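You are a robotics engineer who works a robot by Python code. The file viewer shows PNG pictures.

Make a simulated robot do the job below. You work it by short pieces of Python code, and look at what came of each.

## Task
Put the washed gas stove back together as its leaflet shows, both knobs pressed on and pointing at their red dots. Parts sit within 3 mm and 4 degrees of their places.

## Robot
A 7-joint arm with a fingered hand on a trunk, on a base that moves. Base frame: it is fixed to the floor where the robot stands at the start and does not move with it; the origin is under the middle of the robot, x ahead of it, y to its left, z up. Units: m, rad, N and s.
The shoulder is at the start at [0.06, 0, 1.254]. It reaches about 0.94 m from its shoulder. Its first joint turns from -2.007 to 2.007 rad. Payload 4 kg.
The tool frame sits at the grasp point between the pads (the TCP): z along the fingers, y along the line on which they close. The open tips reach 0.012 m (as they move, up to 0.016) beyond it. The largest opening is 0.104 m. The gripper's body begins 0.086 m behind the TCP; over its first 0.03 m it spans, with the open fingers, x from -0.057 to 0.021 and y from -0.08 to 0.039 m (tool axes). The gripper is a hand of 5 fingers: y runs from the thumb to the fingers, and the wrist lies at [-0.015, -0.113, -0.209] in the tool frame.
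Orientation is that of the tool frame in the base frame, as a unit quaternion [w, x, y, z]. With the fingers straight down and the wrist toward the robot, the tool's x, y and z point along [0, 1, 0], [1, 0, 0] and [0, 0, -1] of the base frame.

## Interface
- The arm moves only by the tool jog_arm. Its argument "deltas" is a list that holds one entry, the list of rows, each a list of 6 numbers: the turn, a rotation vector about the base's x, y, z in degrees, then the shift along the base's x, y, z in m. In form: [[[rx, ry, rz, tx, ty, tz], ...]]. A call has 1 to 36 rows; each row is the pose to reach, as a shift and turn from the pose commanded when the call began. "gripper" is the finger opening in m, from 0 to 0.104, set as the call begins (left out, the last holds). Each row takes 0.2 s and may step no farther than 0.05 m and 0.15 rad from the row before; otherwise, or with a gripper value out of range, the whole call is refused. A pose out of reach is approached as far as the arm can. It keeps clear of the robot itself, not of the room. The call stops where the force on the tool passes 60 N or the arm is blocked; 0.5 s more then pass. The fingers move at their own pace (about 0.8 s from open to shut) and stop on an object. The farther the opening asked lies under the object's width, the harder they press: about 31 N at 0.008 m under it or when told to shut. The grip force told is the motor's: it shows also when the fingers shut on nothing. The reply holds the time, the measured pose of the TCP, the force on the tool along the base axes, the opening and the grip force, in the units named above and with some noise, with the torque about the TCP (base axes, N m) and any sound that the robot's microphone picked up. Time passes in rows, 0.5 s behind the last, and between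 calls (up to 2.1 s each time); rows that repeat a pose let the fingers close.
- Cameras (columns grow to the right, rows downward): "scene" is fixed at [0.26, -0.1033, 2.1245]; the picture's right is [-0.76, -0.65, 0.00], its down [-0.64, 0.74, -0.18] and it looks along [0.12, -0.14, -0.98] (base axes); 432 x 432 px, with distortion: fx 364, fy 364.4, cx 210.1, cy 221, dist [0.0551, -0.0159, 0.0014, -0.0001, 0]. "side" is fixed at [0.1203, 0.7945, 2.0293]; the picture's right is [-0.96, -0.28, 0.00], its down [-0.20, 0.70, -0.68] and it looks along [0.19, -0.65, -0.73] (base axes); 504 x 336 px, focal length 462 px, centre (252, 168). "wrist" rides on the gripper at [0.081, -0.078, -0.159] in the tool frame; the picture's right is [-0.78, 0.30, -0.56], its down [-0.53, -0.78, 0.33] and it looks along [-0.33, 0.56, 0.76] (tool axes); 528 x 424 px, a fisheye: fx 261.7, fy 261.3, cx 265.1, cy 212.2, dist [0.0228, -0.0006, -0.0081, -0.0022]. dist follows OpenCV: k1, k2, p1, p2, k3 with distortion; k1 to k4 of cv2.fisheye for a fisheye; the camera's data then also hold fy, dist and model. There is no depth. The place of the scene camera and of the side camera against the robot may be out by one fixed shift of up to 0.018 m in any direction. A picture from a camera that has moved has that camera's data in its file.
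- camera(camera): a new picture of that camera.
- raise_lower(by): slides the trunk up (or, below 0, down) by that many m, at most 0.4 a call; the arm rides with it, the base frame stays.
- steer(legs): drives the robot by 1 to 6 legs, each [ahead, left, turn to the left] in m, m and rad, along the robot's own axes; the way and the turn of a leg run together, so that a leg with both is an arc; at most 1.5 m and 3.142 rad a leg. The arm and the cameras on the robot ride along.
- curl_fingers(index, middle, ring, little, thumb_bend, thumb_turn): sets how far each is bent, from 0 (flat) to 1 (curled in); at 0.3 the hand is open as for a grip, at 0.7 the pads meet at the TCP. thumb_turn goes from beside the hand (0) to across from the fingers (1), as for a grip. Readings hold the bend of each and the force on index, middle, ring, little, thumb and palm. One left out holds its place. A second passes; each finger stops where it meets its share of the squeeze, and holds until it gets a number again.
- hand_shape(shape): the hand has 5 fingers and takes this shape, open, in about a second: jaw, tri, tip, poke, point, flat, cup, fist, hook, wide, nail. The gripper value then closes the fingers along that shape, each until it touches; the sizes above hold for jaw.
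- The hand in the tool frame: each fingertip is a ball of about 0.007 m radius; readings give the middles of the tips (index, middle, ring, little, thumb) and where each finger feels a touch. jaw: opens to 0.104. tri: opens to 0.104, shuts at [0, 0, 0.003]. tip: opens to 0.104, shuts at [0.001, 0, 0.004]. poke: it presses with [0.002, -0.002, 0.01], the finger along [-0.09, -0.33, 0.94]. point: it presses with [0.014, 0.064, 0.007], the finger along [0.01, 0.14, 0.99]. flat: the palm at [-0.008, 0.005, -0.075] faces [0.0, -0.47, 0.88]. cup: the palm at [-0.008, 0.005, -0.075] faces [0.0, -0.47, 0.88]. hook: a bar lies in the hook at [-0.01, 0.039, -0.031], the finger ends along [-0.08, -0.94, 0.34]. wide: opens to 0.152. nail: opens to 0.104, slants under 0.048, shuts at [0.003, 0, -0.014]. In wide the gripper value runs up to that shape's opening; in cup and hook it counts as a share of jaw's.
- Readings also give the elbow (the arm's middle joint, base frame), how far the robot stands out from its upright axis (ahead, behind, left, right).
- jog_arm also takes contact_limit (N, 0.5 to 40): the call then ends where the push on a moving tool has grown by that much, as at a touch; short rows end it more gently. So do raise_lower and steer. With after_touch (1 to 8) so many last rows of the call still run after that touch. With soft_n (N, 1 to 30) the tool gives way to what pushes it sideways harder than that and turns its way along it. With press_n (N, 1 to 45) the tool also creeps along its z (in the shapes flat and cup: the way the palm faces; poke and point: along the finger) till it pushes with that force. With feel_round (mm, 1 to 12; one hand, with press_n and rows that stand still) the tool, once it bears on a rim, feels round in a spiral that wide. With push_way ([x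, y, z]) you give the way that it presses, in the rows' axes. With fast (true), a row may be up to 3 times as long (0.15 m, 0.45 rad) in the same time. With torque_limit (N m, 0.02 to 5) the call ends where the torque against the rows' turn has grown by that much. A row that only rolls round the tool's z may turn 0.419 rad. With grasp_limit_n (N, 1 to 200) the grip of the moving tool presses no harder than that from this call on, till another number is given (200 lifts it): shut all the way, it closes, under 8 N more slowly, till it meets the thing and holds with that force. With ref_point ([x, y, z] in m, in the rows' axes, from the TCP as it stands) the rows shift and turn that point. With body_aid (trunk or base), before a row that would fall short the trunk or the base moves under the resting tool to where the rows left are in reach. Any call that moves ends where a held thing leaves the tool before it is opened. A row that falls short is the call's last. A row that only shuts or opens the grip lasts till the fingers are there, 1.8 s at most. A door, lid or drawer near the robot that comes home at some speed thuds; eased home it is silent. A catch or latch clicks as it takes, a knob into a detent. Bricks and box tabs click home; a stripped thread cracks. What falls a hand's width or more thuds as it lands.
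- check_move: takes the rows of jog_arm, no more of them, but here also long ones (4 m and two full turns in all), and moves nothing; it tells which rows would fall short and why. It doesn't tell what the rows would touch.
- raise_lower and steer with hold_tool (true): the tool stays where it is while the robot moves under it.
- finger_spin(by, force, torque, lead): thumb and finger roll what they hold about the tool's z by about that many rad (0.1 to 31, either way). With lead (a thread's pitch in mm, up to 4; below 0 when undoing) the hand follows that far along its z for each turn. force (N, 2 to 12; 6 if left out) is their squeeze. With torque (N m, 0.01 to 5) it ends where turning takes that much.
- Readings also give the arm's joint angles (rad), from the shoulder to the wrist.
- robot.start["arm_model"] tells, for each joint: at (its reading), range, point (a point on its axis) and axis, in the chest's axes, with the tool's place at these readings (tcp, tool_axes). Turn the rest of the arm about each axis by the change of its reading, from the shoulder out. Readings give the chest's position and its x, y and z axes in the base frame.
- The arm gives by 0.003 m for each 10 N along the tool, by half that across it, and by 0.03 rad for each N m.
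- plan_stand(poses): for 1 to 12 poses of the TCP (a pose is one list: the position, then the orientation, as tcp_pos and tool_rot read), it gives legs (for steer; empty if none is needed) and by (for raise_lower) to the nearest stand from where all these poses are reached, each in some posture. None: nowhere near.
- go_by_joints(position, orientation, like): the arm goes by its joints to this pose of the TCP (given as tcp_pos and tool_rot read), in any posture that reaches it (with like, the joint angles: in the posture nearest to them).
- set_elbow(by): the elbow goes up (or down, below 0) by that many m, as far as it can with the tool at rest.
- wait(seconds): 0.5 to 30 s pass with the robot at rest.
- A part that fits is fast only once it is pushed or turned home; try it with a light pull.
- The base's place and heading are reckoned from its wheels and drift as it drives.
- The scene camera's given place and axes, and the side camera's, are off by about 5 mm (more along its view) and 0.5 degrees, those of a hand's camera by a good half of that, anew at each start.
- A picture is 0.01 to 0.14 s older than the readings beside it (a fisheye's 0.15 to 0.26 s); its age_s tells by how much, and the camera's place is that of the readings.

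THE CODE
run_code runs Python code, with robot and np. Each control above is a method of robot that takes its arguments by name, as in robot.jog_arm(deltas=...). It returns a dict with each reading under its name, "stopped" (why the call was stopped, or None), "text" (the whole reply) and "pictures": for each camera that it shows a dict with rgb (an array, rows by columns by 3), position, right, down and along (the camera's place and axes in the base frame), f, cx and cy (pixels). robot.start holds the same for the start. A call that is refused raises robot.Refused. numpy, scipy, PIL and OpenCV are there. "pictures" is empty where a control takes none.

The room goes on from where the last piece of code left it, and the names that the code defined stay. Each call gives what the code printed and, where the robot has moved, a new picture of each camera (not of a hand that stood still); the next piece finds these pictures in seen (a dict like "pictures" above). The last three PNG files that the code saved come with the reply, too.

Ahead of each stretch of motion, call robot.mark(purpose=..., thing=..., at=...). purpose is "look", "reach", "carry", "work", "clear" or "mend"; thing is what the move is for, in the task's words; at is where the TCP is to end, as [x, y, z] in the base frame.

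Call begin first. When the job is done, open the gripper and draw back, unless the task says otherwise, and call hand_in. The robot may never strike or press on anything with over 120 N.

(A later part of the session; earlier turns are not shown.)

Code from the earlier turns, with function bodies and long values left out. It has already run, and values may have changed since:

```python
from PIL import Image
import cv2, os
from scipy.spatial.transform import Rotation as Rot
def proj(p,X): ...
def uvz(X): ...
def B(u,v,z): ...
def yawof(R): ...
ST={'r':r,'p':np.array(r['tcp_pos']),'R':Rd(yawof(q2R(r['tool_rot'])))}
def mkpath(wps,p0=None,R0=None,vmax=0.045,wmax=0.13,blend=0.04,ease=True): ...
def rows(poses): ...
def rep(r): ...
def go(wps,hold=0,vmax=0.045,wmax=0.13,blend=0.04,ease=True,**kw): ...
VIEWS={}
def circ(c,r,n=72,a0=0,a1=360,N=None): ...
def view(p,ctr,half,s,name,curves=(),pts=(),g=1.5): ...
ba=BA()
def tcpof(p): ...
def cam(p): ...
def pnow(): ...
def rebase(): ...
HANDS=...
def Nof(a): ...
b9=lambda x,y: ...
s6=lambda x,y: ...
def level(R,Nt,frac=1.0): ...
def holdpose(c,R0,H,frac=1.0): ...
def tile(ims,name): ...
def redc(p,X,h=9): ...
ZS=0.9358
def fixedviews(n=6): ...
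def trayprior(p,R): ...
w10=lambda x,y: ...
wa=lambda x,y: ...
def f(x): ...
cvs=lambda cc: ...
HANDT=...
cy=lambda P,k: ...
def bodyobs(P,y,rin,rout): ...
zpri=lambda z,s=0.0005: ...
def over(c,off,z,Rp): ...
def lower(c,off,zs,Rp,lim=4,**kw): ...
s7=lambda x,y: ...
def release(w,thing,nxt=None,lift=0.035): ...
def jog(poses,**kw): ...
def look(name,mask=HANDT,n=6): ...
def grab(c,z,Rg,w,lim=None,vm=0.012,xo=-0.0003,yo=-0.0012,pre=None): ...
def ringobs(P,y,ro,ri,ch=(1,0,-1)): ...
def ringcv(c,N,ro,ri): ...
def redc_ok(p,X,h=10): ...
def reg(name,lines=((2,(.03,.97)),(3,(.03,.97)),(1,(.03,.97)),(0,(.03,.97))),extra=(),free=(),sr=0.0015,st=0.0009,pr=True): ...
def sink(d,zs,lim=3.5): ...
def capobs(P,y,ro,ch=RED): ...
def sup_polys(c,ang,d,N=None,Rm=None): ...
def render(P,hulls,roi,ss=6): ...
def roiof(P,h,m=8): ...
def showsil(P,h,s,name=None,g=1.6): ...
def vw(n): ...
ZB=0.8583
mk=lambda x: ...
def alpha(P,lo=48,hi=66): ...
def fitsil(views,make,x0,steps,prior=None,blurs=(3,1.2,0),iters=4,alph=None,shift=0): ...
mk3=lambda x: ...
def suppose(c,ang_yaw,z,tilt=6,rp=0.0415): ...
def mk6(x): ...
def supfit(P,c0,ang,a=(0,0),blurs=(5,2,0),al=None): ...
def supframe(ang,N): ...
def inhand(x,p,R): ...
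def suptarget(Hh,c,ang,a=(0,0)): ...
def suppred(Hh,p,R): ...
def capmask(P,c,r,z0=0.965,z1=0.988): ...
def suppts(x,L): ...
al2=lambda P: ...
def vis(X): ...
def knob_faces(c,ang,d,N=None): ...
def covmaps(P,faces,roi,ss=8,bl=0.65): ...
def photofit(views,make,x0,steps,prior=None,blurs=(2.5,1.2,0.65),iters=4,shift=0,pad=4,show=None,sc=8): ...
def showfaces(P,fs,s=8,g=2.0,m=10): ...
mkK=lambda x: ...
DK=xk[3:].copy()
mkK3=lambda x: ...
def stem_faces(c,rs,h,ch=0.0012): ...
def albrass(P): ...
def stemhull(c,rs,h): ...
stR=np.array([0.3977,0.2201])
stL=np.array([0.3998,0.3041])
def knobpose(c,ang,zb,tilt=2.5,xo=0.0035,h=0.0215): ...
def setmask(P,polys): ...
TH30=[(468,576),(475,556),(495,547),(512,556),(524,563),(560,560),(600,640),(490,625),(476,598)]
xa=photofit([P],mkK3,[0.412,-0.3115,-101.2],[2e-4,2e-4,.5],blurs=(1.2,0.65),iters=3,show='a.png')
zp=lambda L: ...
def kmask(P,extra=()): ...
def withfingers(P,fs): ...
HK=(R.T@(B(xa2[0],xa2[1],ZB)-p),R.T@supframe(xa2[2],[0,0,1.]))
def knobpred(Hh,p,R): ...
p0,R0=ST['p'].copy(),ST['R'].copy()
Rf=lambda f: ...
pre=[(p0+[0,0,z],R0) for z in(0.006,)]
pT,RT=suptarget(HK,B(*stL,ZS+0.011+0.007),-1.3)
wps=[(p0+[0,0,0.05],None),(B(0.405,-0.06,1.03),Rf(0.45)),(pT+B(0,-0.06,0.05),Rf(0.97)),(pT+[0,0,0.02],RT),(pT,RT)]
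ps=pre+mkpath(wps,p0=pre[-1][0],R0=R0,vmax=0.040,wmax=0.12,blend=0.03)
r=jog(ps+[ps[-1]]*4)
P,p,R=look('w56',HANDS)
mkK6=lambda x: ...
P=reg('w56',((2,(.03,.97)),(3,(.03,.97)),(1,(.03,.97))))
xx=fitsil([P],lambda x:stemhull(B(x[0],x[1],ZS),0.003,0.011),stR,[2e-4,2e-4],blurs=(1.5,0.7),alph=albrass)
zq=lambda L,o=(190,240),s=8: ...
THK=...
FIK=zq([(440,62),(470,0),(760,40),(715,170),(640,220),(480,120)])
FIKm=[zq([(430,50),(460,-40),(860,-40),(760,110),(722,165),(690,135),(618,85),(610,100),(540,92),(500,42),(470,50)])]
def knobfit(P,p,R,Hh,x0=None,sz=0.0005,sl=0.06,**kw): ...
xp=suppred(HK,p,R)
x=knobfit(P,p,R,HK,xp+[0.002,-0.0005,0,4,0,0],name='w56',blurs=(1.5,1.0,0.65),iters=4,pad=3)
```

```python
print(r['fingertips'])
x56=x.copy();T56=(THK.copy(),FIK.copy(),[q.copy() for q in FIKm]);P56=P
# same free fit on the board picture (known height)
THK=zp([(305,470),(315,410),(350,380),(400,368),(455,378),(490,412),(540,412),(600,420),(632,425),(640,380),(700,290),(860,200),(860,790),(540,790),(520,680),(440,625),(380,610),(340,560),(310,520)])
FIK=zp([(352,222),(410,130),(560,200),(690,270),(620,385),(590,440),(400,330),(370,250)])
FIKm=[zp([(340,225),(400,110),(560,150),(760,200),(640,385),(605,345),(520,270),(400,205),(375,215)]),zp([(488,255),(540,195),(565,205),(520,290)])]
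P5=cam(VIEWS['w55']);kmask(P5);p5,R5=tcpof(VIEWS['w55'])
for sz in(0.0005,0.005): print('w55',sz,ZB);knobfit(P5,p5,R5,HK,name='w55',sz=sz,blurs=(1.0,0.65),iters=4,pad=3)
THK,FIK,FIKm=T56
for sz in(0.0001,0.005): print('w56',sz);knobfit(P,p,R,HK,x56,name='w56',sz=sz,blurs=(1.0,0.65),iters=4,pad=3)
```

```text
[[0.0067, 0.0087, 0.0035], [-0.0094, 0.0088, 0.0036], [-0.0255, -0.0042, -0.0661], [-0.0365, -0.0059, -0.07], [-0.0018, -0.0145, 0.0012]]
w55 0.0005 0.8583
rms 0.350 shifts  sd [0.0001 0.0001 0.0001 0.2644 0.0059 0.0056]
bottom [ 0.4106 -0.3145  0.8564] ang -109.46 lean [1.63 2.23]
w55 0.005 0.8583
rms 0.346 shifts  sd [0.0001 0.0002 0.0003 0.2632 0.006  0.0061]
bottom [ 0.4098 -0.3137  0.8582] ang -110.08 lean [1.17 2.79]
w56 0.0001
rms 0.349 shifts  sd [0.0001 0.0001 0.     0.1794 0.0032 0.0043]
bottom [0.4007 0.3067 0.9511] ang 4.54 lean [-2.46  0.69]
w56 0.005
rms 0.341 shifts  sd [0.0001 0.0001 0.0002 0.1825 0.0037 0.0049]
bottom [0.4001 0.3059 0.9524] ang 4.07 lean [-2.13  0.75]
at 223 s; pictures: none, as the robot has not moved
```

```python
def knobfit(P,p,R,Hh,x0=None,sz=0.0007,sl=0.06,name=None,fing=True,**kw):
    sh=P['position']-cam(VIEWS[name])['position']
    xp=suppred(Hh,p+sh,R);x0=xp if x0 is None else x0
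    top0=R.T@(B(*xp[:3])+0.02*Nof(xp[4:6])-p-sh)
    def pr(x):
        t=R.T@(B(*x[:3])+0.02*Nof(x[4:6])-p-sh)
        return np.r_[(t[2]-top0[2])/sz,(x[4:6]-xp[4:6])/sl]*3
    x=photofit([P],(lambda x:withfingers(P,mkK6(x))) if fing else mkK6,x0,[2e-4,2e-4,2e-4,.5,.01,.01],prior=pr,**kw)
    n=R.T@Nof(x[4:6])-R.T@np.array([0,0,1.])
    print('bottom',np.round(x[:3],4),'ang %.2f'%x[3],'lean',np.round(np.degrees(x[4:6]),2),'lean in tool xy',np.round(np.degrees(n[:2]),2));return x
P4=cam(VIEWS['w54']);p4,R4=tcpof(VIEWS['w54']);H4=inhand(np.r_[xa[:2],ZB,xa[2],0,0],p4,R4)
setmask(P4,[TH30]);knobfit(P4,p4,R4,H4,name='w54',fing=False,blurs=(1.0,0.65),iters=4,pad=3)
# same, with about the same parts hidden as in the pinch
d=proj(P4,B(xa[0],xa[1],ZB+0.02))[0]-proj(P,B(*x56[:2],x56[2]+0.02))[0]
m=P4['mask'].copy()
for q in [THK]+FIKm: cv2.fillPoly(m,[np.round((q+d)*8).astype(np.int32)],0,shift=3)
P4['mask']=m;knobfit(P4,p4,R4,H4,name='w54',fing=False,blurs=(1.0,0.65),iters=4,pad=3)
x=knobfit(P,p,R,HK,x56,name='w56',blurs=(1.0,0.65),iters=4,pad=3)
x_=knobfit(P,p,R,HK,x56,name='w56',sl=0.001,blurs=(1.0,0.65),iters=4,pad=3)
```

```text
rms 0.277 shifts  sd [0.0001 0.0001 0.0001 0.19   0.0029 0.0044]
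bottom [ 0.4117 -0.3123  0.8585] ang -101.67 lean [ 0.55 -0.17] lean in tool xy [-0.06  0.57]
rms 0.220 shifts  sd [0.0001 0.0001 0.0001 0.2719 0.0048 0.0052]
bottom [ 0.4118 -0.3123  0.8584] ang -101.84 lean [1.04 0.25] lean in tool xy [0.44 0.97]
rms 0.340 shifts  sd [0.0001 0.0001 0.0001 0.177  0.0037 0.0042]
bottom [0.3998 0.3055 0.9532] ang 3.72 lean [-2.26  0.47] lean in tool xy [2.2  0.67]
rms 0.369 shifts  sd [0.0001 0.0001 0.0001 0.1732 0.0002 0.0002]
bottom [0.3992 0.3057 0.9533] ang 4.30 lean [0.17 0.06] lean in tool xy [-0.18  0.04]
at 223 s; pictures: none, as the robot has not moved
```

```python
xu=np.r_[0.3997,0.3056,0.9532,3.9,np.radians(-1.8),0]
HK=inhand(xu,p,R)
pT,RT=suptarget(HK,B(*stL,ZS+0.011+0.0025),-1.3);print(uvz(pT-p)*1e3,yawof(RT))
r=go([(pT,RT)],hold=3,vmax=0.008,wmax=0.04)
P,p,R=look('w57',HANDS)
P=reg('w57',((2,(.03,.97)),(3,(.03,.97)),(1,(.03,.97))));P['mask']=VIEWS['w57']['mask']
xx=fitsil([P],lambda x:stemhull(B(x[0],x[1],ZS),0.003,0.011),stR,[2e-4,2e-4],blurs=(1.5,0.7),alph=albrass);print('stem R seen at',xx,'expected',stR)
kmask(P);HKr=(HK[0]-tcpof(VIEWS['w56'])[1].T@(P56['position']-cam(VIEWS['w56'])['position']),HK[1])
x=knobfit(P,p,R,HKr,name='w57',blurs=(1.5,1.0,0.65),iters=4,pad=3)
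o=showfaces(P,mkK6(x),12,m=10,g=1.8);Image.fromarray(o).save('a.png')
view(P,np.array([250,290]),(60,50),8,'b.png',curves=[circ(B(*ba.x['dotL']),0.0043)],g=1.6);
```

```text
[[ 1.0583 -1.05   -3.7293]] 89.92492380198964
t 224.6 stop: None | uvz [0.397  0.3067 0.9738] yaw 90.2 tilt [-1.75  2.92] err mm [ 2.   0.3 -0.2]
   F [-0.1  0.4 -0.5] T [-0.03  0.03 -0.01] w 0.0052 gf 31.1 ff [14.9, 15.6, 0.0, 0.0, 30.6, 0.0] q [-0.309, 1.199, 0.824, 1.445, -0.538, 0.288, -0.55]
   >> mean force: [-0.08, 0.02, -0.25]
   >> touch: [[0.0068, 0.0052, 0.0034], [-0.0092, 0.0049, 0.0046], -, -, [-0.0012, -0.0089, 0.0025]]
   >> joints allow a turn about the tool's z of: [3.142, -1.745]
view w57 cmd-meas mm [-0.6  0.6 -0.2]
w57 dotR  3 0.34/0.34 | w57 stove 2 7 0.01/0.01 | w57 stove 3 17 -0.11/0.11 | w57 stove 1 4 0.20/0.20 | 
vw57 [-0.4  0.4  0.8 -0.3 -0.3  0.1] [1.2 1.3 1.2 0.3 0.3 0.5]
rms 0.069 shifts 
stem R seen at [0.3973 0.2199] expected [0.3977 0.2201]
rms 0.333 shifts  sd [0.0001 0.0001 0.0001 0.1616 0.0033 0.0043]
bottom [0.4016 0.3032 0.9496] ang -0.85 lean [-0.82  0.38] lean in tool xy [0.82 0.38]
b.png origin (190, 240) scale 8
at 225 s; pictures: scene, wrist, side, a.png, b.png
```

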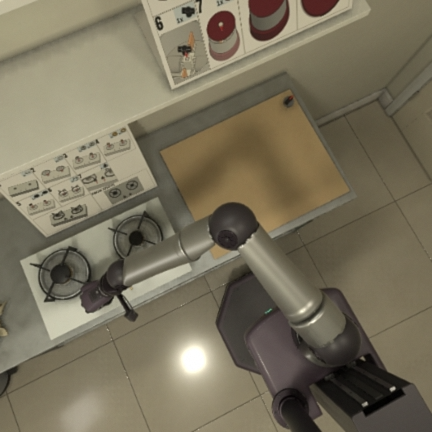

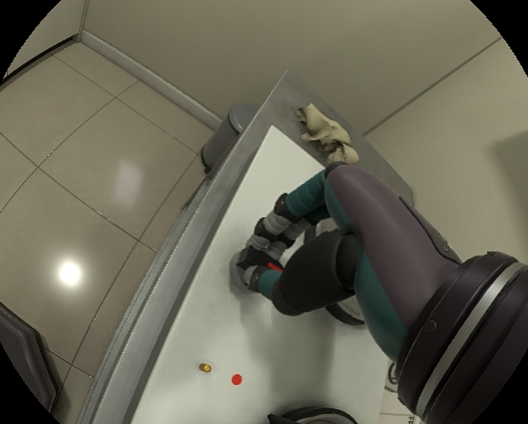

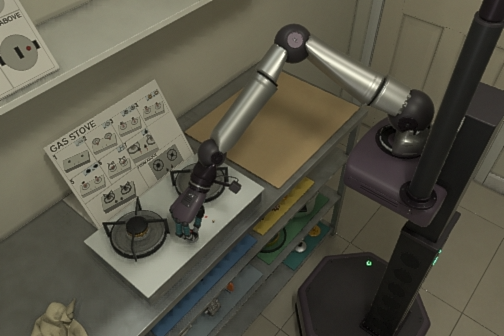

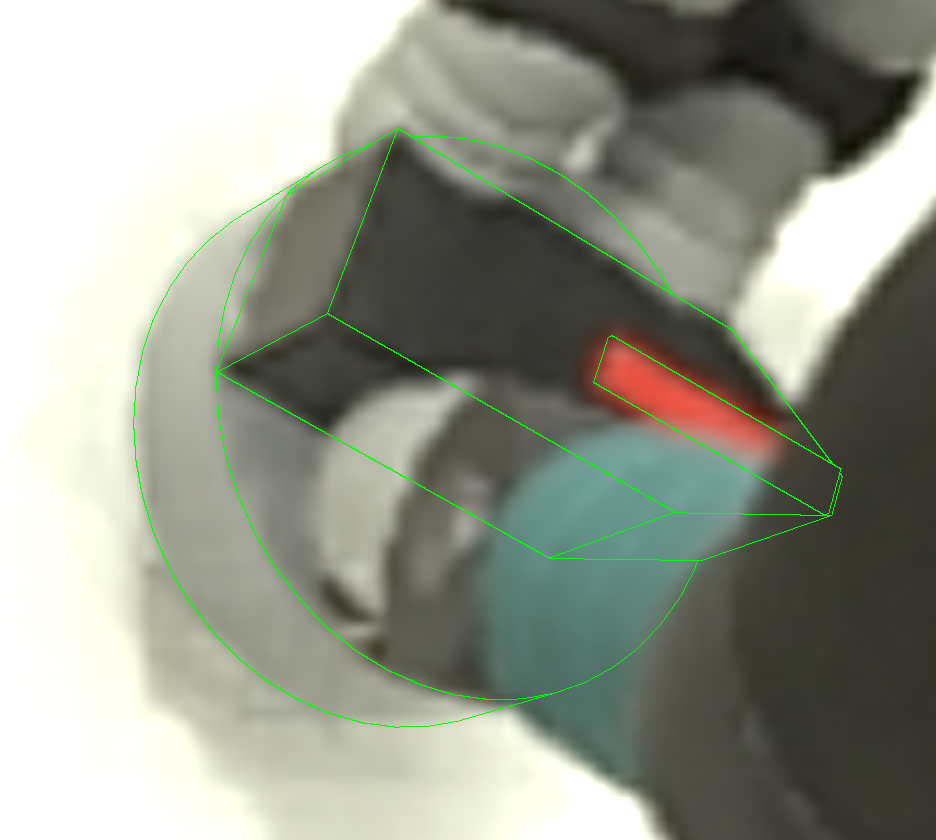

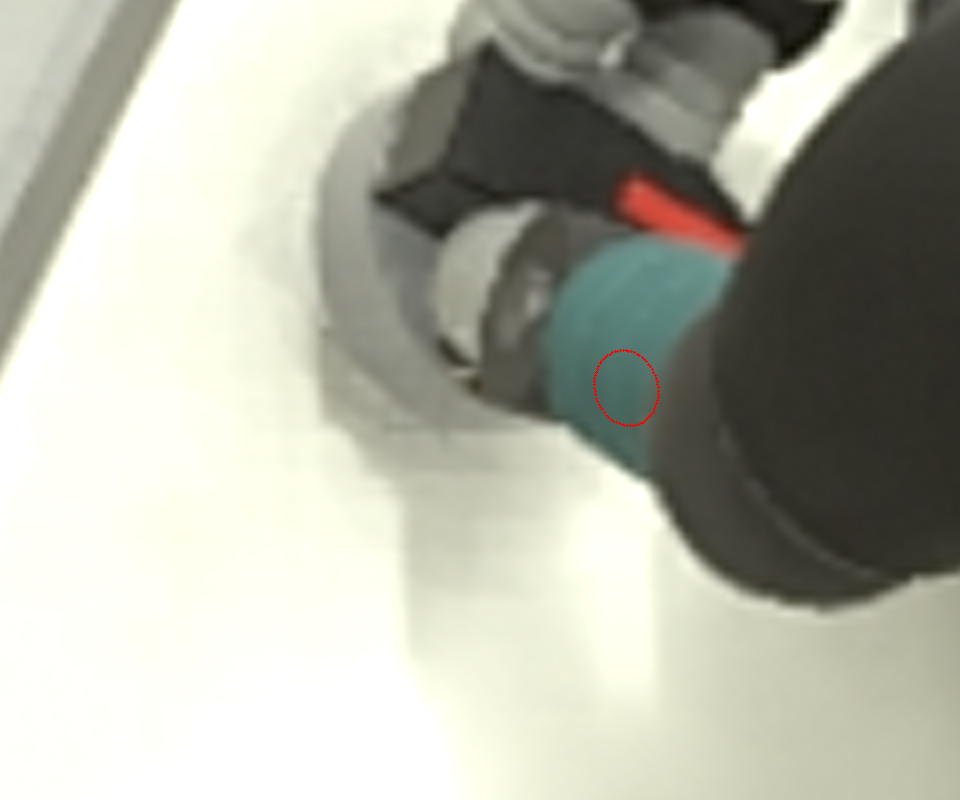

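```python
x57=x.copy();HK=inhand(x,p,R);HKr=(HK[0]-R.T@(P['position']-cam(VIEWS['w57'])['position']),HK[1])
robot.mark(purpose='work',thing='knob',at=(p+B(-0.002,0.0008,-0.0135)).tolist())
r=sink(B(-0.0020,0.0008,0),[0.0,0.001,0.003,0.005,0.007,0.009,0.011,0.013],lim=5)
def kcheck(name,Hh,lines=((2,(.03,.97)),(3,(.03,.97)),(1,(.03,.97))),show=True):
    P,p,R=look(name,HANDS)
    P=reg(name,lines);kmask(P)
    x=knobfit(P,p,R,Hh,name=name,sz=0.0015,blurs=(1.5,1.0,0.65),iters=4,pad=3)
    if show: Image.fromarray(showfaces(P,mkK6(x),12,m=10,g=1.8)).save('a.png')
    return P,p,R,x
P,p,R,x=kcheck('w58',HKr)
```

```text
t 226.7 stop: None | uvz [0.3937 0.3059 0.9615] yaw 90.1 tilt [-1.75  2.92] err mm [ 0.2 -0.7  0.4]
   F [-0.3  0.8  1.1] T [ 0.02 -0.02  0.  ] w 0.0052 gf 31.0 ff [14.9, 16.1, 0.1, 0.0, 30.1, 0.0] q [-0.316, 1.22, 0.812, 1.443, -0.545, 0.265, -0.555]
   >> touch: [[0.007, 0.0048, 0.0034], [-0.0091, 0.0048, 0.0042], -, -, [-0.0012, -0.0087, 0.0021]]
   >> joints allow a turn about the tool's z of: [3.142, -1.745]
sunk mm 13.00000000000001 12.63344770385222
view w58 cmd-meas mm [-1.8 -1.6 -1.3]
w58 dotR  3 0.05/0.46 | w58 stove 2 7 0.32/0.32 | w58 stove 3 17 -0.19/0.19 | w58 stove 1 2 -0.80/0.80 | 
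vw58 [-1.7  1.   1.3 -1.7 -0.  -0.5] [1.3 1.4 1.1 0.4 0.5 0.6]
rms 0.322 shifts  sd [0.0001 0.0001 0.0002 0.1884 0.0034 0.0038]
bottom [0.4    0.3053 0.9369] ang -0.78 lean [-0.59  0.12] lean in tool xy [0.58 0.12]
at 227 s; pictures: scene, wrist, side, a.png
```

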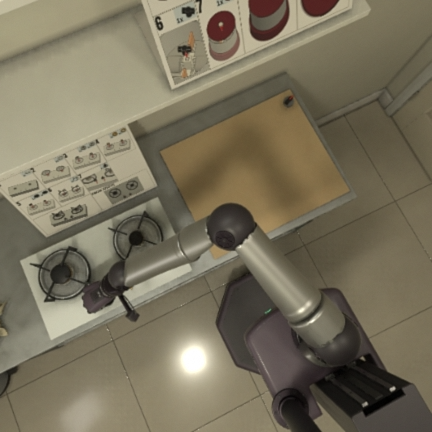

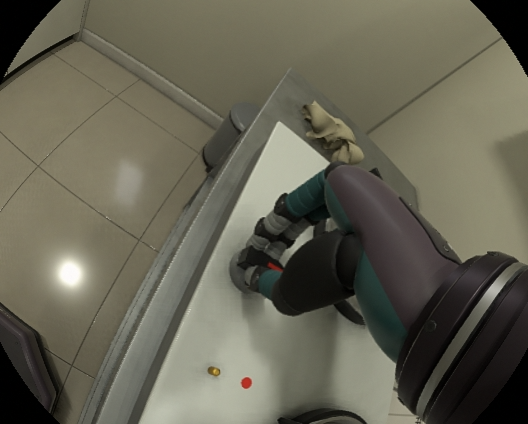

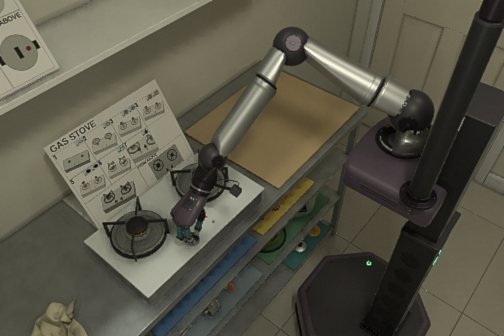

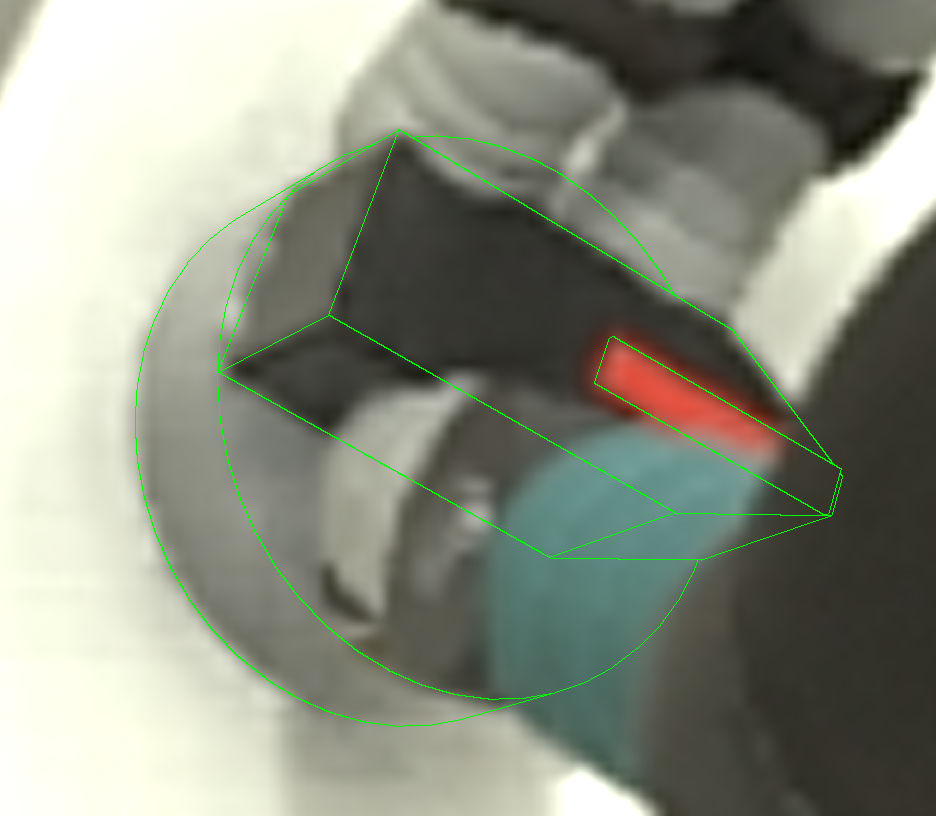

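```python
p0,R0=ST['p'].copy(),ST['R'].copy()
r=jog([(p0,R0)]*8,press_n=20,push_way=[0,0,-1]);print(r['text'])
P,p,R,x=kcheck('w59',HKr)
```

```text
t 228.5 stop: None | uvz [0.3961 0.3076 0.961 ] yaw 90.2 tilt [-1.53  2.96] err mm [ 0.8 -0.5 -1.5]
   F [-1.3 -1.8 19.3] T [-0.25 -0.02  0.07] w 0.005 gf 30.9 ff [15.3, 16.5, 0.0, 0.0, 45.9, 0.0] q [-0.325, 1.227, 0.806, 1.429, -0.545, 0.269, -0.555]
   >> mean force: [-1.89, -0.66, 15.93]
   >> touch: [[0.0076, 0.0051, 0.0035], [-0.0097, 0.0054, 0.004], -, -, [0.0, -0.011, 0.0046]]
   >> joints allow a turn about the tool's z of: [3.142, -1.745]
   >> heard: snap
time_s: 228.5
tcp_pos: [0.4837, 0.1326, 0.961]
tool_rot: [-0.008, 0.193, 0.981, 0.028]
ft_force: [-1.9, -1.2, 19.3]
mean force: [-1.89, -0.66, 15.93]
ft_torque: [-0.24, 0.08, 0.07]
grip_width: 0.005
grip_force: 30.9
shape: tri
bend: [0.69, 0.69, 1.0, 1.0, 0.64, 1.0]
finger forces: [15.3, 16.5, 0.0, 0.0, 45.9, 0.0]
fingertips: [[0.0067, 0.0087, 0.0035], [-0.0094, 0.0088, 0.0036], [-0.0255, -0.0042, -0.0661], [-0.0365, -0.0059, -0.07], [-0.0003, -0.0135, 0.0027]]
touch: [[0.0076, 0.0051, 0.0035], [-0.0097, 0.0054, 0.004], -, -, [0.0, -0.011, 0.0046]]
joint angles: [-0.325, 1.227, 0.806, 1.429, -0.545, 0.269, -0.555]
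elbow: [0.3077, -0.228, 1.3739]
joints allow a turn about the tool's z of: [3.142, -1.745]
trunk travel left (down, up): [-0.835, 0.155]
robot x, y, heading: [-0.0741, -0.1812, -0.399]
stands out: [0.468, 0.276, 0.555, 0.276]
chest position: [-0.0737, -0.1839, 1.2547]
chest axes: [[0.9217, -0.3879, -0.0005], [0.3879, 0.9217, -0.0003], [0.0006, 0.0001, 1.0]]
heard: snap
view w59 cmd-meas mm [ 0.  0. -0.]
w59 dotR  3 0.36/0.36 | w59 stove 2 8 0.04/0.04 | w59 stove 3 17 -0.20/0.20 | w59 stove 1 2 -0.40/0.40 | 
vw59 [-0.6  0.4  1.7 -1.4  0.9  0.4] [1.2 1.4 1.2 0.3 0.3 0.5]
rms 0.326 shifts  sd [0.0001 0.0001 0.0001 0.1515 0.0033 0.0039]
bottom [0.3995 0.3043 0.9354] ang -0.13 lean [-0.9   0.37] lean in tool xy [0.9  0.38]
at 229 s; pictures: scene, wrist, side, a.png
```

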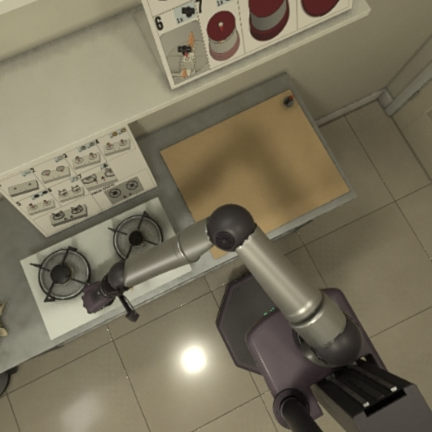

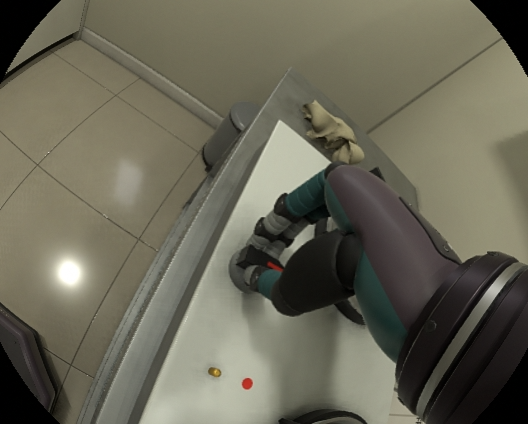

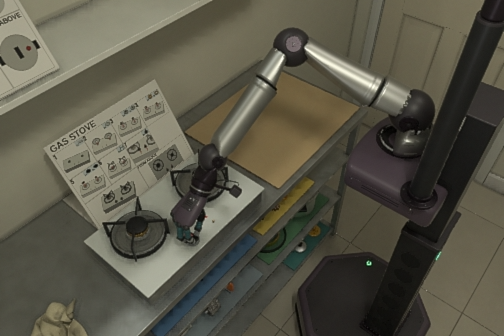

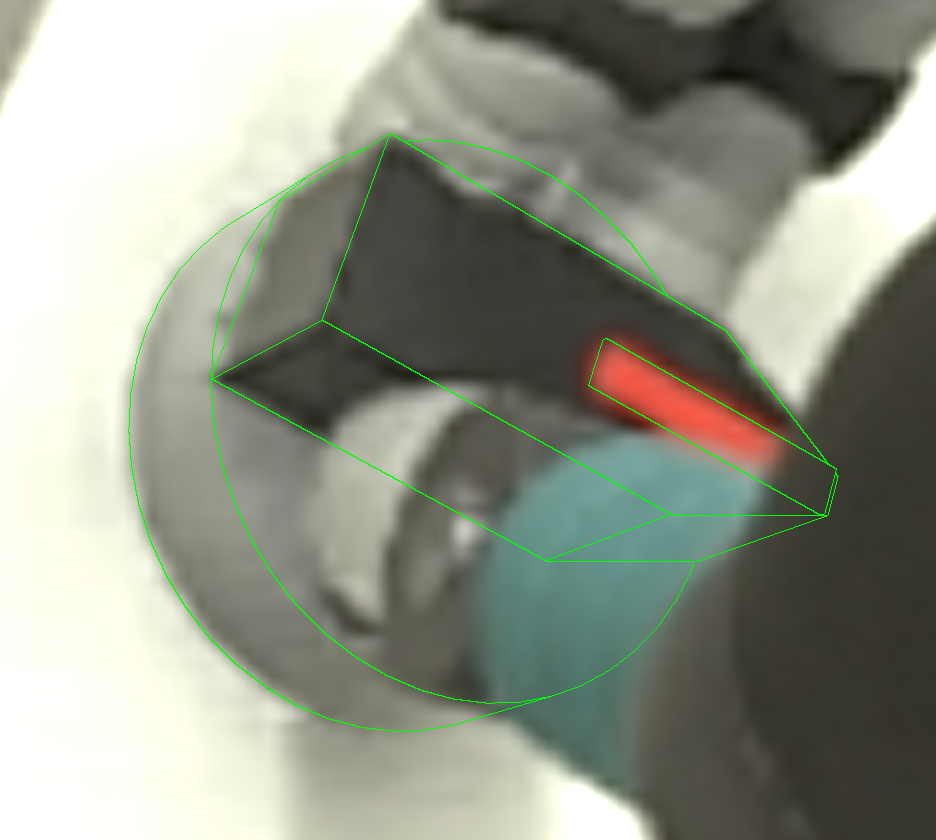

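```python
p0,R0=ST['p'].copy(),ST['R'].copy();f0=r['ft_force'][2]
r=jog([(p0+[0,0,z],R0) for z in(0.002,0.004,0.004,0.004)]);f1=r['ft_force'][2];print(f0,f1,r['mean force'])
k=(f0-f1)/0.004;print('stiffness N/mm',k/1e3)
dz=float(np.clip((f1+4.0)/max(k,2500),0,0.005));print('dz',dz)
if dz>0.0003:
    p1=ST['p'].copy();r=jog([(p1+[0,0,z],R0) for z in(dz/2,dz,dz,dz,dz)]);print(r['ft_force'],r['mean force'])
P,p,R,x=kcheck('w60',HKr)
```

```text
t 229.4 stop: None | uvz [0.396  0.3077 0.9611] yaw 90.2 tilt [-1.53  2.96] err mm [ 0.6  1.9 -2.6]
   F [ 0.2 -1.6 13.5] T [-0.13 -0.01  0.05] w 0.005 gf 30.9 ff [15.1, 16.3, 0.0, 0.1, 41.2, 0.0] q [-0.325, 1.225, 0.806, 1.433, -0.545, 0.269, -0.555]
   >> mean force: [-1.04, -1.58, 13.74]
   >> touch: [[0.007, 0.0043, 0.0036], [-0.0098, 0.0049, 0.0034], -, -, [0.0001, -0.0107, 0.0037]]
   >> joints allow a turn about the tool's z of: [3.142, -1.745]
19.3 13.5 [-1.04, -1.58, 13.74]
stiffness N/mm 1.4500000000000002
dz 0.005
t 230.5 stop: None | uvz [0.396  0.3076 0.9613] yaw 90.1 tilt [-1.75  2.92] err mm [ 0.6  1.8 -7.4]
   F [-0.7  1.1  2.8] T [-0.01 -0.03  0.06] w 0.0054 gf 31.0 ff [15.3, 16.7, 0.0, 0.0, 31.6, 0.0] q [-0.319, 1.223, 0.81, 1.438, -0.545, 0.267, -0.557]
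   >> mean force: [-0.19, 0.78, 3.7]
   >> touch: [[0.0069, 0.0049, 0.0039], [-0.0087, 0.0048, 0.0041], -, -, [-0.0018, -0.0083, 0.003]]
   >> joints allow a turn about the tool's z of: [3.316, -1.745]
[-0.2, 1.3, 2.8] [-0.19, 0.78, 3.7]
view w60 cmd-meas mm [ 1.2 -0.5  7.9]
w60 dotR  3 0.22/0.22 | w60 stove 2 8 0.21/0.21 | w60 stove 3 17 -0.28/0.28 | w60 stove 1 2 -0.04/0.17 | 
vw60 [-1.2  0.5  1.8 -0.5  0.2  0. ] [1.2 1.4 1.2 0.3 0.3 0.4]
rms 0.334 shifts  sd [0.0001 0.0001 0.0002 0.1554 0.003  0.0033]
bottom [0.3994 0.3043 0.936 ] ang -0.23 lean [-1.08  0.5 ] lean in tool xy [1.08 0.51]
at 231 s; pictures: scene, wrist, side, a.png
```

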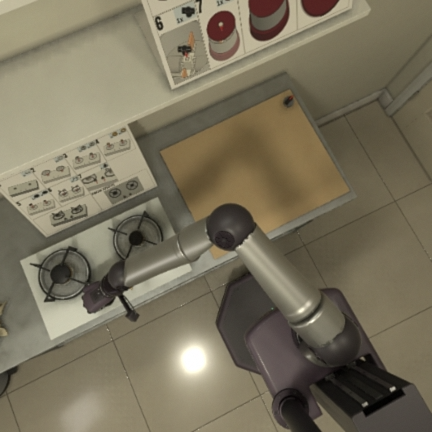

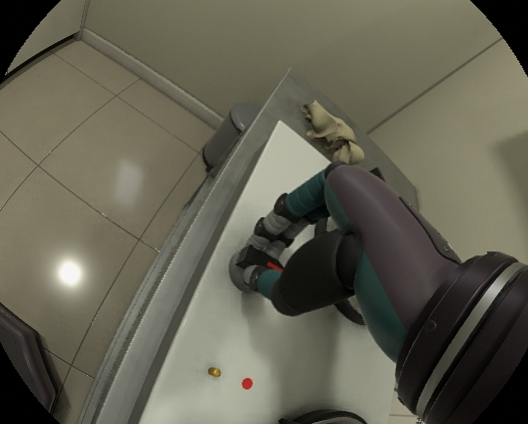

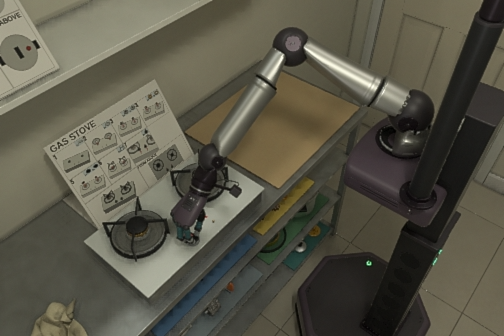

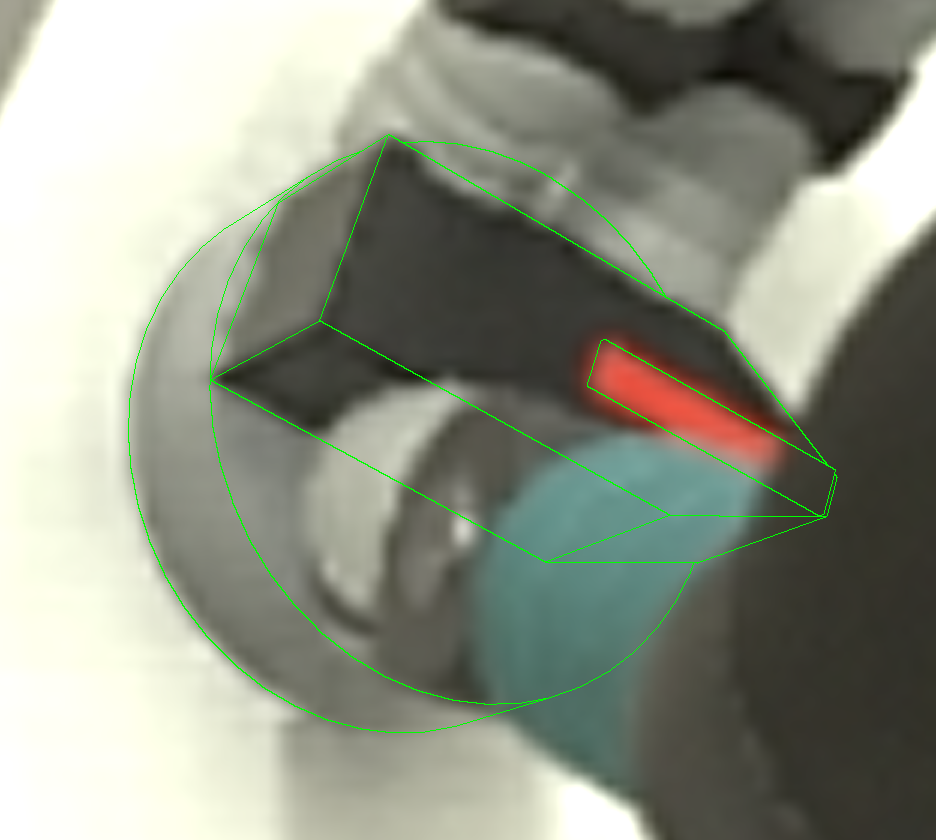

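```python
p1,R0=ST['p'].copy(),ST['R'].copy()
r=jog([(p1+[0,0,z],R0) for z in(0.002,0.004,0.004,0.004,0.004)]);print(r['ft_force'],r['mean force'])
P,p,R,x=kcheck('w61',HKr)
```

```text
t 231.6 stop: None | uvz [0.3963 0.3058 0.9608] yaw 90.2 tilt [-1.75  2.92] err mm [ 2.1 -0.5 -4. ]
   F [ 1.1  4.1 -5.9] T [ 0.09 -0.01  0.  ] w 0.0053 gf 31.3 ff [15.4, 16.5, 0.1, 0.0, 27.3, 0.0] q [-0.316, 1.22, 0.812, 1.445, -0.543, 0.265, -0.557]
   >> mean force: [1.77, 3.8, -5.43]
   >> touch: [[0.0068, 0.0045, 0.0036], [-0.009, 0.0053, 0.0039], -, -, [-0.0011, -0.009, 0.0025]]
   >> joints allow a turn about the tool's z of: [3.142, -1.745]
[2.6, 3.4, -5.9] [1.77, 3.8, -5.43]
view w61 cmd-meas mm [-0.3 -0.2  4.6]
w61 dotR  3 0.18/0.18 | w61 stove 2 8 0.08/0.08 | w61 stove 3 17 -0.28/0.28 | w61 stove 1 2 -0.12/0.12 | 
vw61 [-1.   0.3  0.6 -1.1 -0.2  0.8] [1.2 1.4 1.2 0.3 0.3 0.4]
rms 0.340 shifts  sd [0.0001 0.0001 0.0002 0.1601 0.0031 0.0041]
bottom [0.3993 0.3042 0.9361] ang -0.20 lean [-0.86 -0.  ] lean in tool xy [0.86 0.  ]
at 232 s; pictures: scene, wrist, side, a.png
```

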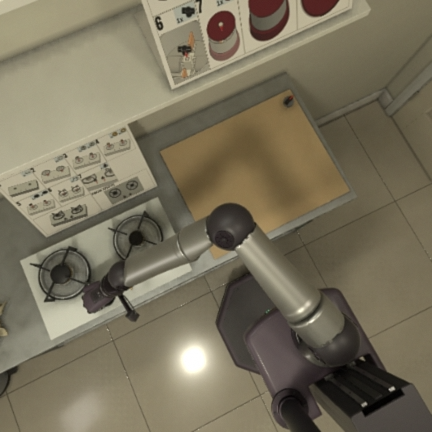

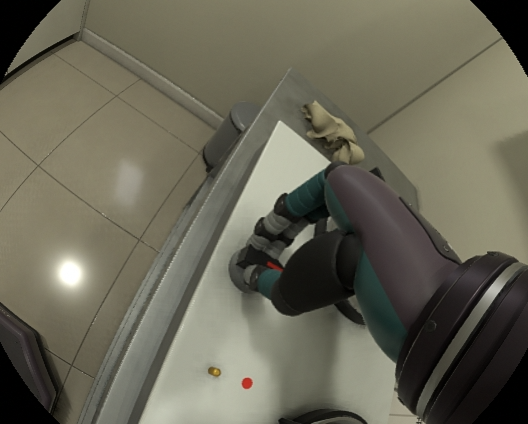

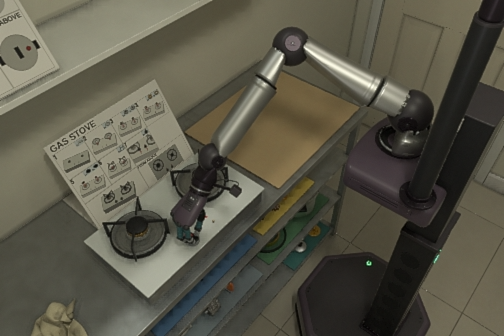

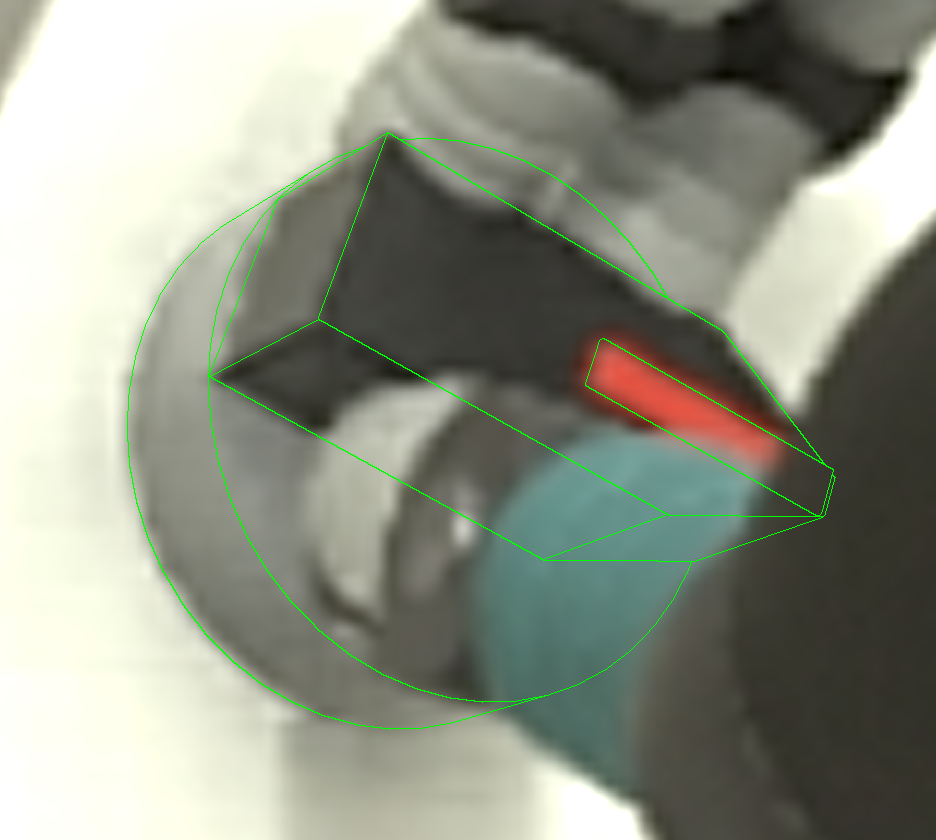

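```python
r=release(0.030,'knob',lift=0.035)
P,p,R=look('w62',HANDT)
pgB,RgB=knobpose(B(0.753,-0.569,0),-72.5,ZB,tilt=2.8,h=0.0222)
pR_,RR_=knobpose(B(*stR,0),-1.3,ZS)
q4=lambda R:[float(v) for v in np.roll(Rot.from_matrix(R).as_quat(),1)]
print(robot.plan_stand(poses=[[*map(float,pgB),*q4(RgB)],[*map(float,pgB+[0,0,0.08]),*q4(RgB)],[*map(float,pR_),*q4(RR_)]])['text'])
P=reg('w62',((2,(.03,.97)),(3,(.03,.97)),(1,(.03,.97))));setmask(P,[TH30])
xL=photofit([P],mkK6,[*stL,ZS,-0.3,0,0],[2e-4,2e-4,2e-4,.5,.01,.01],blurs=(1.2,0.65),iters=4,pad=3);print(xL,np.degrees(xL[4:]))
Image.fromarray(showfaces(P,mkK6(xL),10,m=22,g=1.5)).save('a.png')
```

```text
t 234.2 stop: None | uvz [0.3951 0.3067 0.9984] yaw 90.2 tilt [-1.78  3.03] err mm [0.6 0.1 3.2]
   F [ 0.1 -0.3  0.7] T [-0.03 -0.01 -0.03] w 0.0328 gf 0.1 ff [0.0, 0.1, 0.1, 0.0, 0.0, 0.1] q [-0.3, 1.148, 0.84, 1.463, -0.518, 0.316, -0.541]
   >> joints allow a turn about the tool's z of: [3.142, -1.745]
view w62 cmd-meas mm [-0.5 -0.1 -3.8]
legs: [[0.0, -0.15, 0.0]]
by: -0.1
w62 dotR  3 -0.41/0.41 | w62 stove 3 17 -0.04/0.07 | 
vw62 [ 0.1  1.6  0.1 -2.3  0.1 -0.8] [1.4 1.4 1.2 0.4 0.4 0.8]
rms 0.536 shifts  sd [0.0001 0.0001 0.0003 0.2126 0.0047 0.0034]
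[ 0.4004  0.3068  0.9339 -0.2841 -0.0211  0.0651] [-1.2069  3.7287]
at 234 s; pictures: scene, wrist, side, a.png
```

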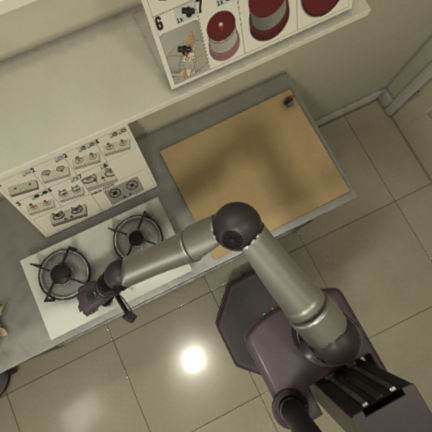

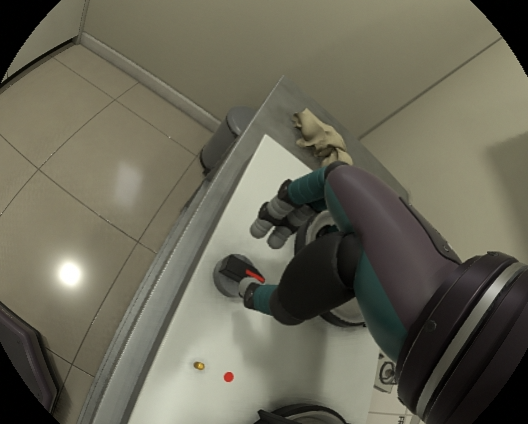

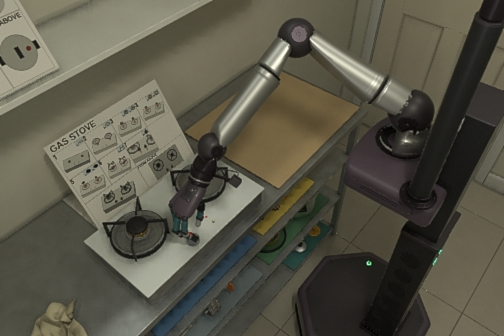

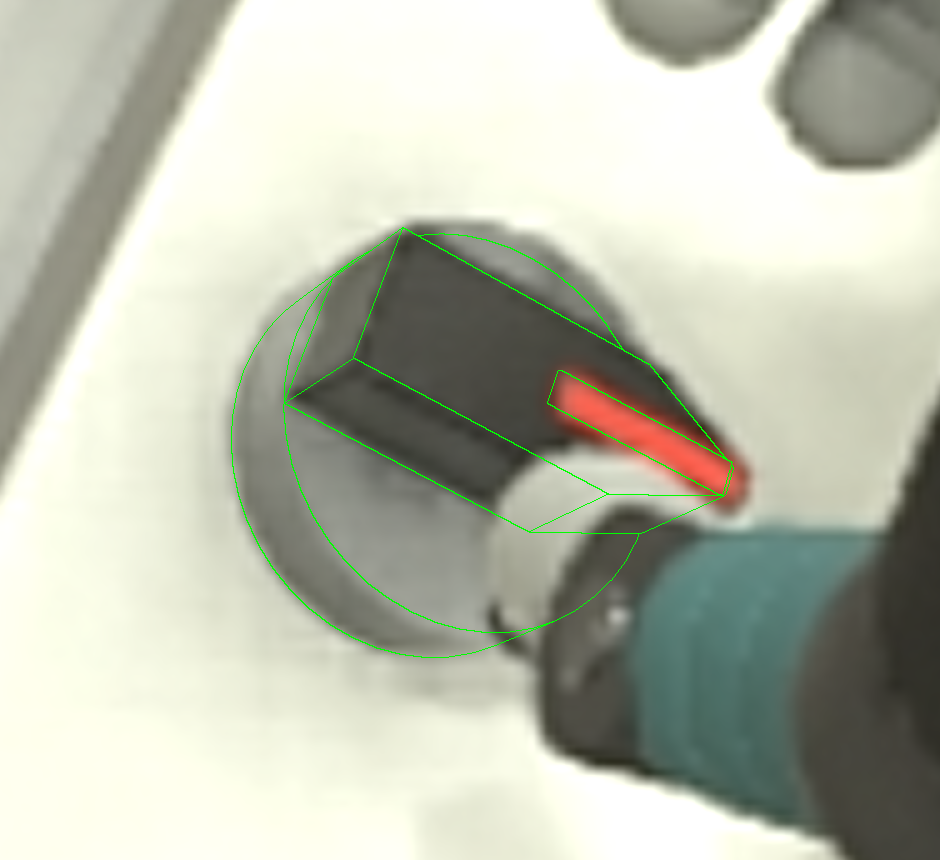

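```python
robot.mark(purpose='reach',thing='knob',at=pgB.tolist())
r=robot.steer(legs=[[0.0,-0.19,0.0]]);rep(r);print(r['robot x, y, heading'],r['stands out']);ST['r']=r;rebase()
wps=[(B(0.45,-0.03,1.01),None),(pgB+[0,0.0,0.075],RgB),(pgB+[0,0,0.028],RgB),(pgB,RgB)]
ps=mkpath(wps,vmax=0.045,wmax=0.13);print(len(ps));print(robot.check_move(deltas=[rows(ps)])['text'][:400])
```

```text
t 235.9 stop: None | uvz [0.3957 0.118  0.9975] yaw 90.2 tilt [-1.62  2.83] err mm [   0.6 -188.7   -1.5]
   F [ 0.1 -0.5 -0.5] T [-0.01  0.02  0.03] w 0.0328 gf 0.0 ff [0.1, 0.0, 0.1, 0.0, 0.0, 0.0] q [-0.302, 1.148, 0.84, 1.459, -0.518, 0.316, -0.539]
[-0.148, -0.3614, -0.401] [0.469, 0.276, 0.567, 0.276]
21
every row is in reach
fingertips at the last pose, as now bent (base frame): [[0.502, -0.806, 0.881], [0.501, -0.823, 0.881], [0.467, -0.836, 0.938], [0.465, -0.847, 0.945], [0.456, -0.811, 0.88]]
at 236 s; pictures: scene, wrist, side
```

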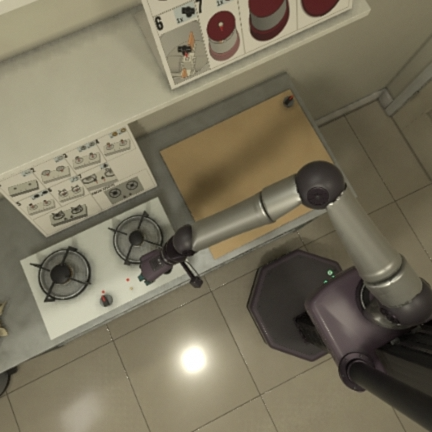

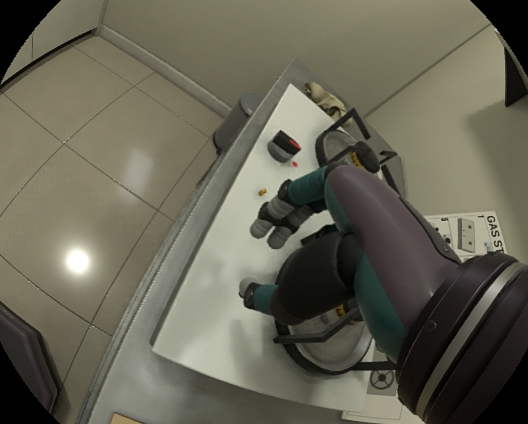

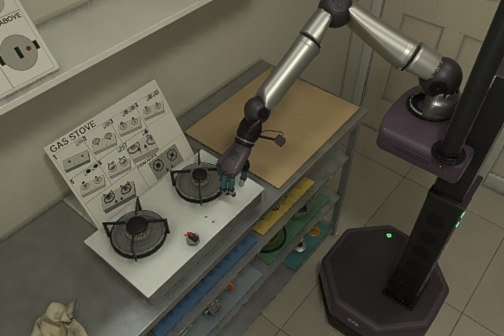

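```python
P,p,R=look('w63',HANDT)
P=reg('w63',((3,(.03,.97)),(0,(.03,.97)),(2,(.03,.97))),sr=0.004,st=0.004)
P=ba.cam('w63');P['mask']=VIEWS['w63']['mask']
drift=ba.x['vw63'][3:].copy();print('drift uv mm',uvz(drift)*1e3)
xx=fitsil([P],lambda x:stemhull(B(x[0],x[1],ZS),0.003,0.011),stR,[2e-4,2e-4],blurs=(1.5,0.7),alph=albrass);print('stem R seen at',xx,'expected',stR)
xL=photofit([P],mkK6,[*stL,ZS,-0.3,0,0],[2e-4,2e-4,2e-4,.5,.01,.01],prior=lambda x:np.r_[(x[2]-ZS)/0.0003],blurs=(1.2,0.65),iters=4,pad=3);print(xL,np.degrees(xL[4:]))
Image.fromarray(showfaces(P,mkK6(xL),12,m=18,g=1.5)).save('a.png')
```

```text
view w63 cmd-meas mm [-0. -0.  0.]
w63 stove 3 24 0.00/0.12 | w63 stove 0 3 0.01/0.13 | w63 stove 2 18 -0.02/0.15 | 
vw63 [ 0.4  0.3 -2.1 -0.8 -1.   0.4] [3.5 3.4 1.5 0.7 1.3 1.7]
drift uv mm [[-0.3877 -1.2604  0.4325]]
rms 0.019 shifts 
stem R seen at [0.3972 0.2243] expected [0.3977 0.2201]
rms 0.429 shifts  sd [0.0001 0.0001 0.0001 0.3387 0.0033 0.0062]
[ 0.3989  0.3061  0.9353 -0.5483 -0.011   0.0909] [-0.6317  5.2093]
at 236 s; pictures: a.png
```

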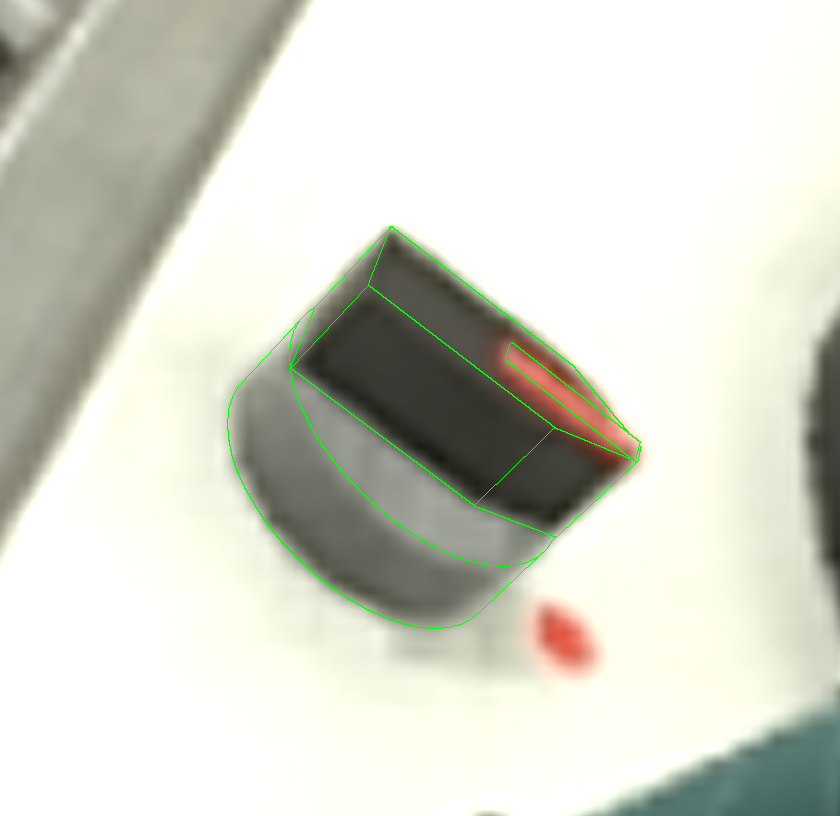

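```python
hov=pgB+[0,0,0.028]+B(0,0.002,0)
wps=[(B(0.405,-0.005,1.015),None),(hov+[0,0.0,0.05],RgB),(hov,RgB)]
r=go(wps,hold=4,vmax=0.045,wmax=0.13,blend=0.04)
P,p,R=look('w64',HANDT)
view(P,np.array([264,212]),(264,212),2,'w.png');
Image.fromarray(showfaces(P,mkK3([0.753,-0.569,-72.5]),8,m=25)).save('a.png')
```

```text
t 241.4 stop: None | uvz [ 0.7561 -0.5645  0.9131] yaw 17.5 tilt [2.8  0.84] err mm [ 3.8 -1.   1.1]
   F [0.7 0.1 0.8] T [0.02 0.03 0.04] w 0.0328 gf 0.0 ff [0.0, 0.1, 0.0, 0.1, 0.0, 0.1] q [0.665, 1.477, 0.756, 0.857, -0.38, 0.445, -0.742]
   >> mean force: [-0.16, -0.09, -0.04]
   >> joints allow a turn about the tool's z of: [1.92, -0.524]
view w64 cmd-meas mm [-2.1  2.5 -1.3]
w.png origin (0, 0) scale 2
at 241 s; pictures: scene, wrist, side, w.png, a.png
```

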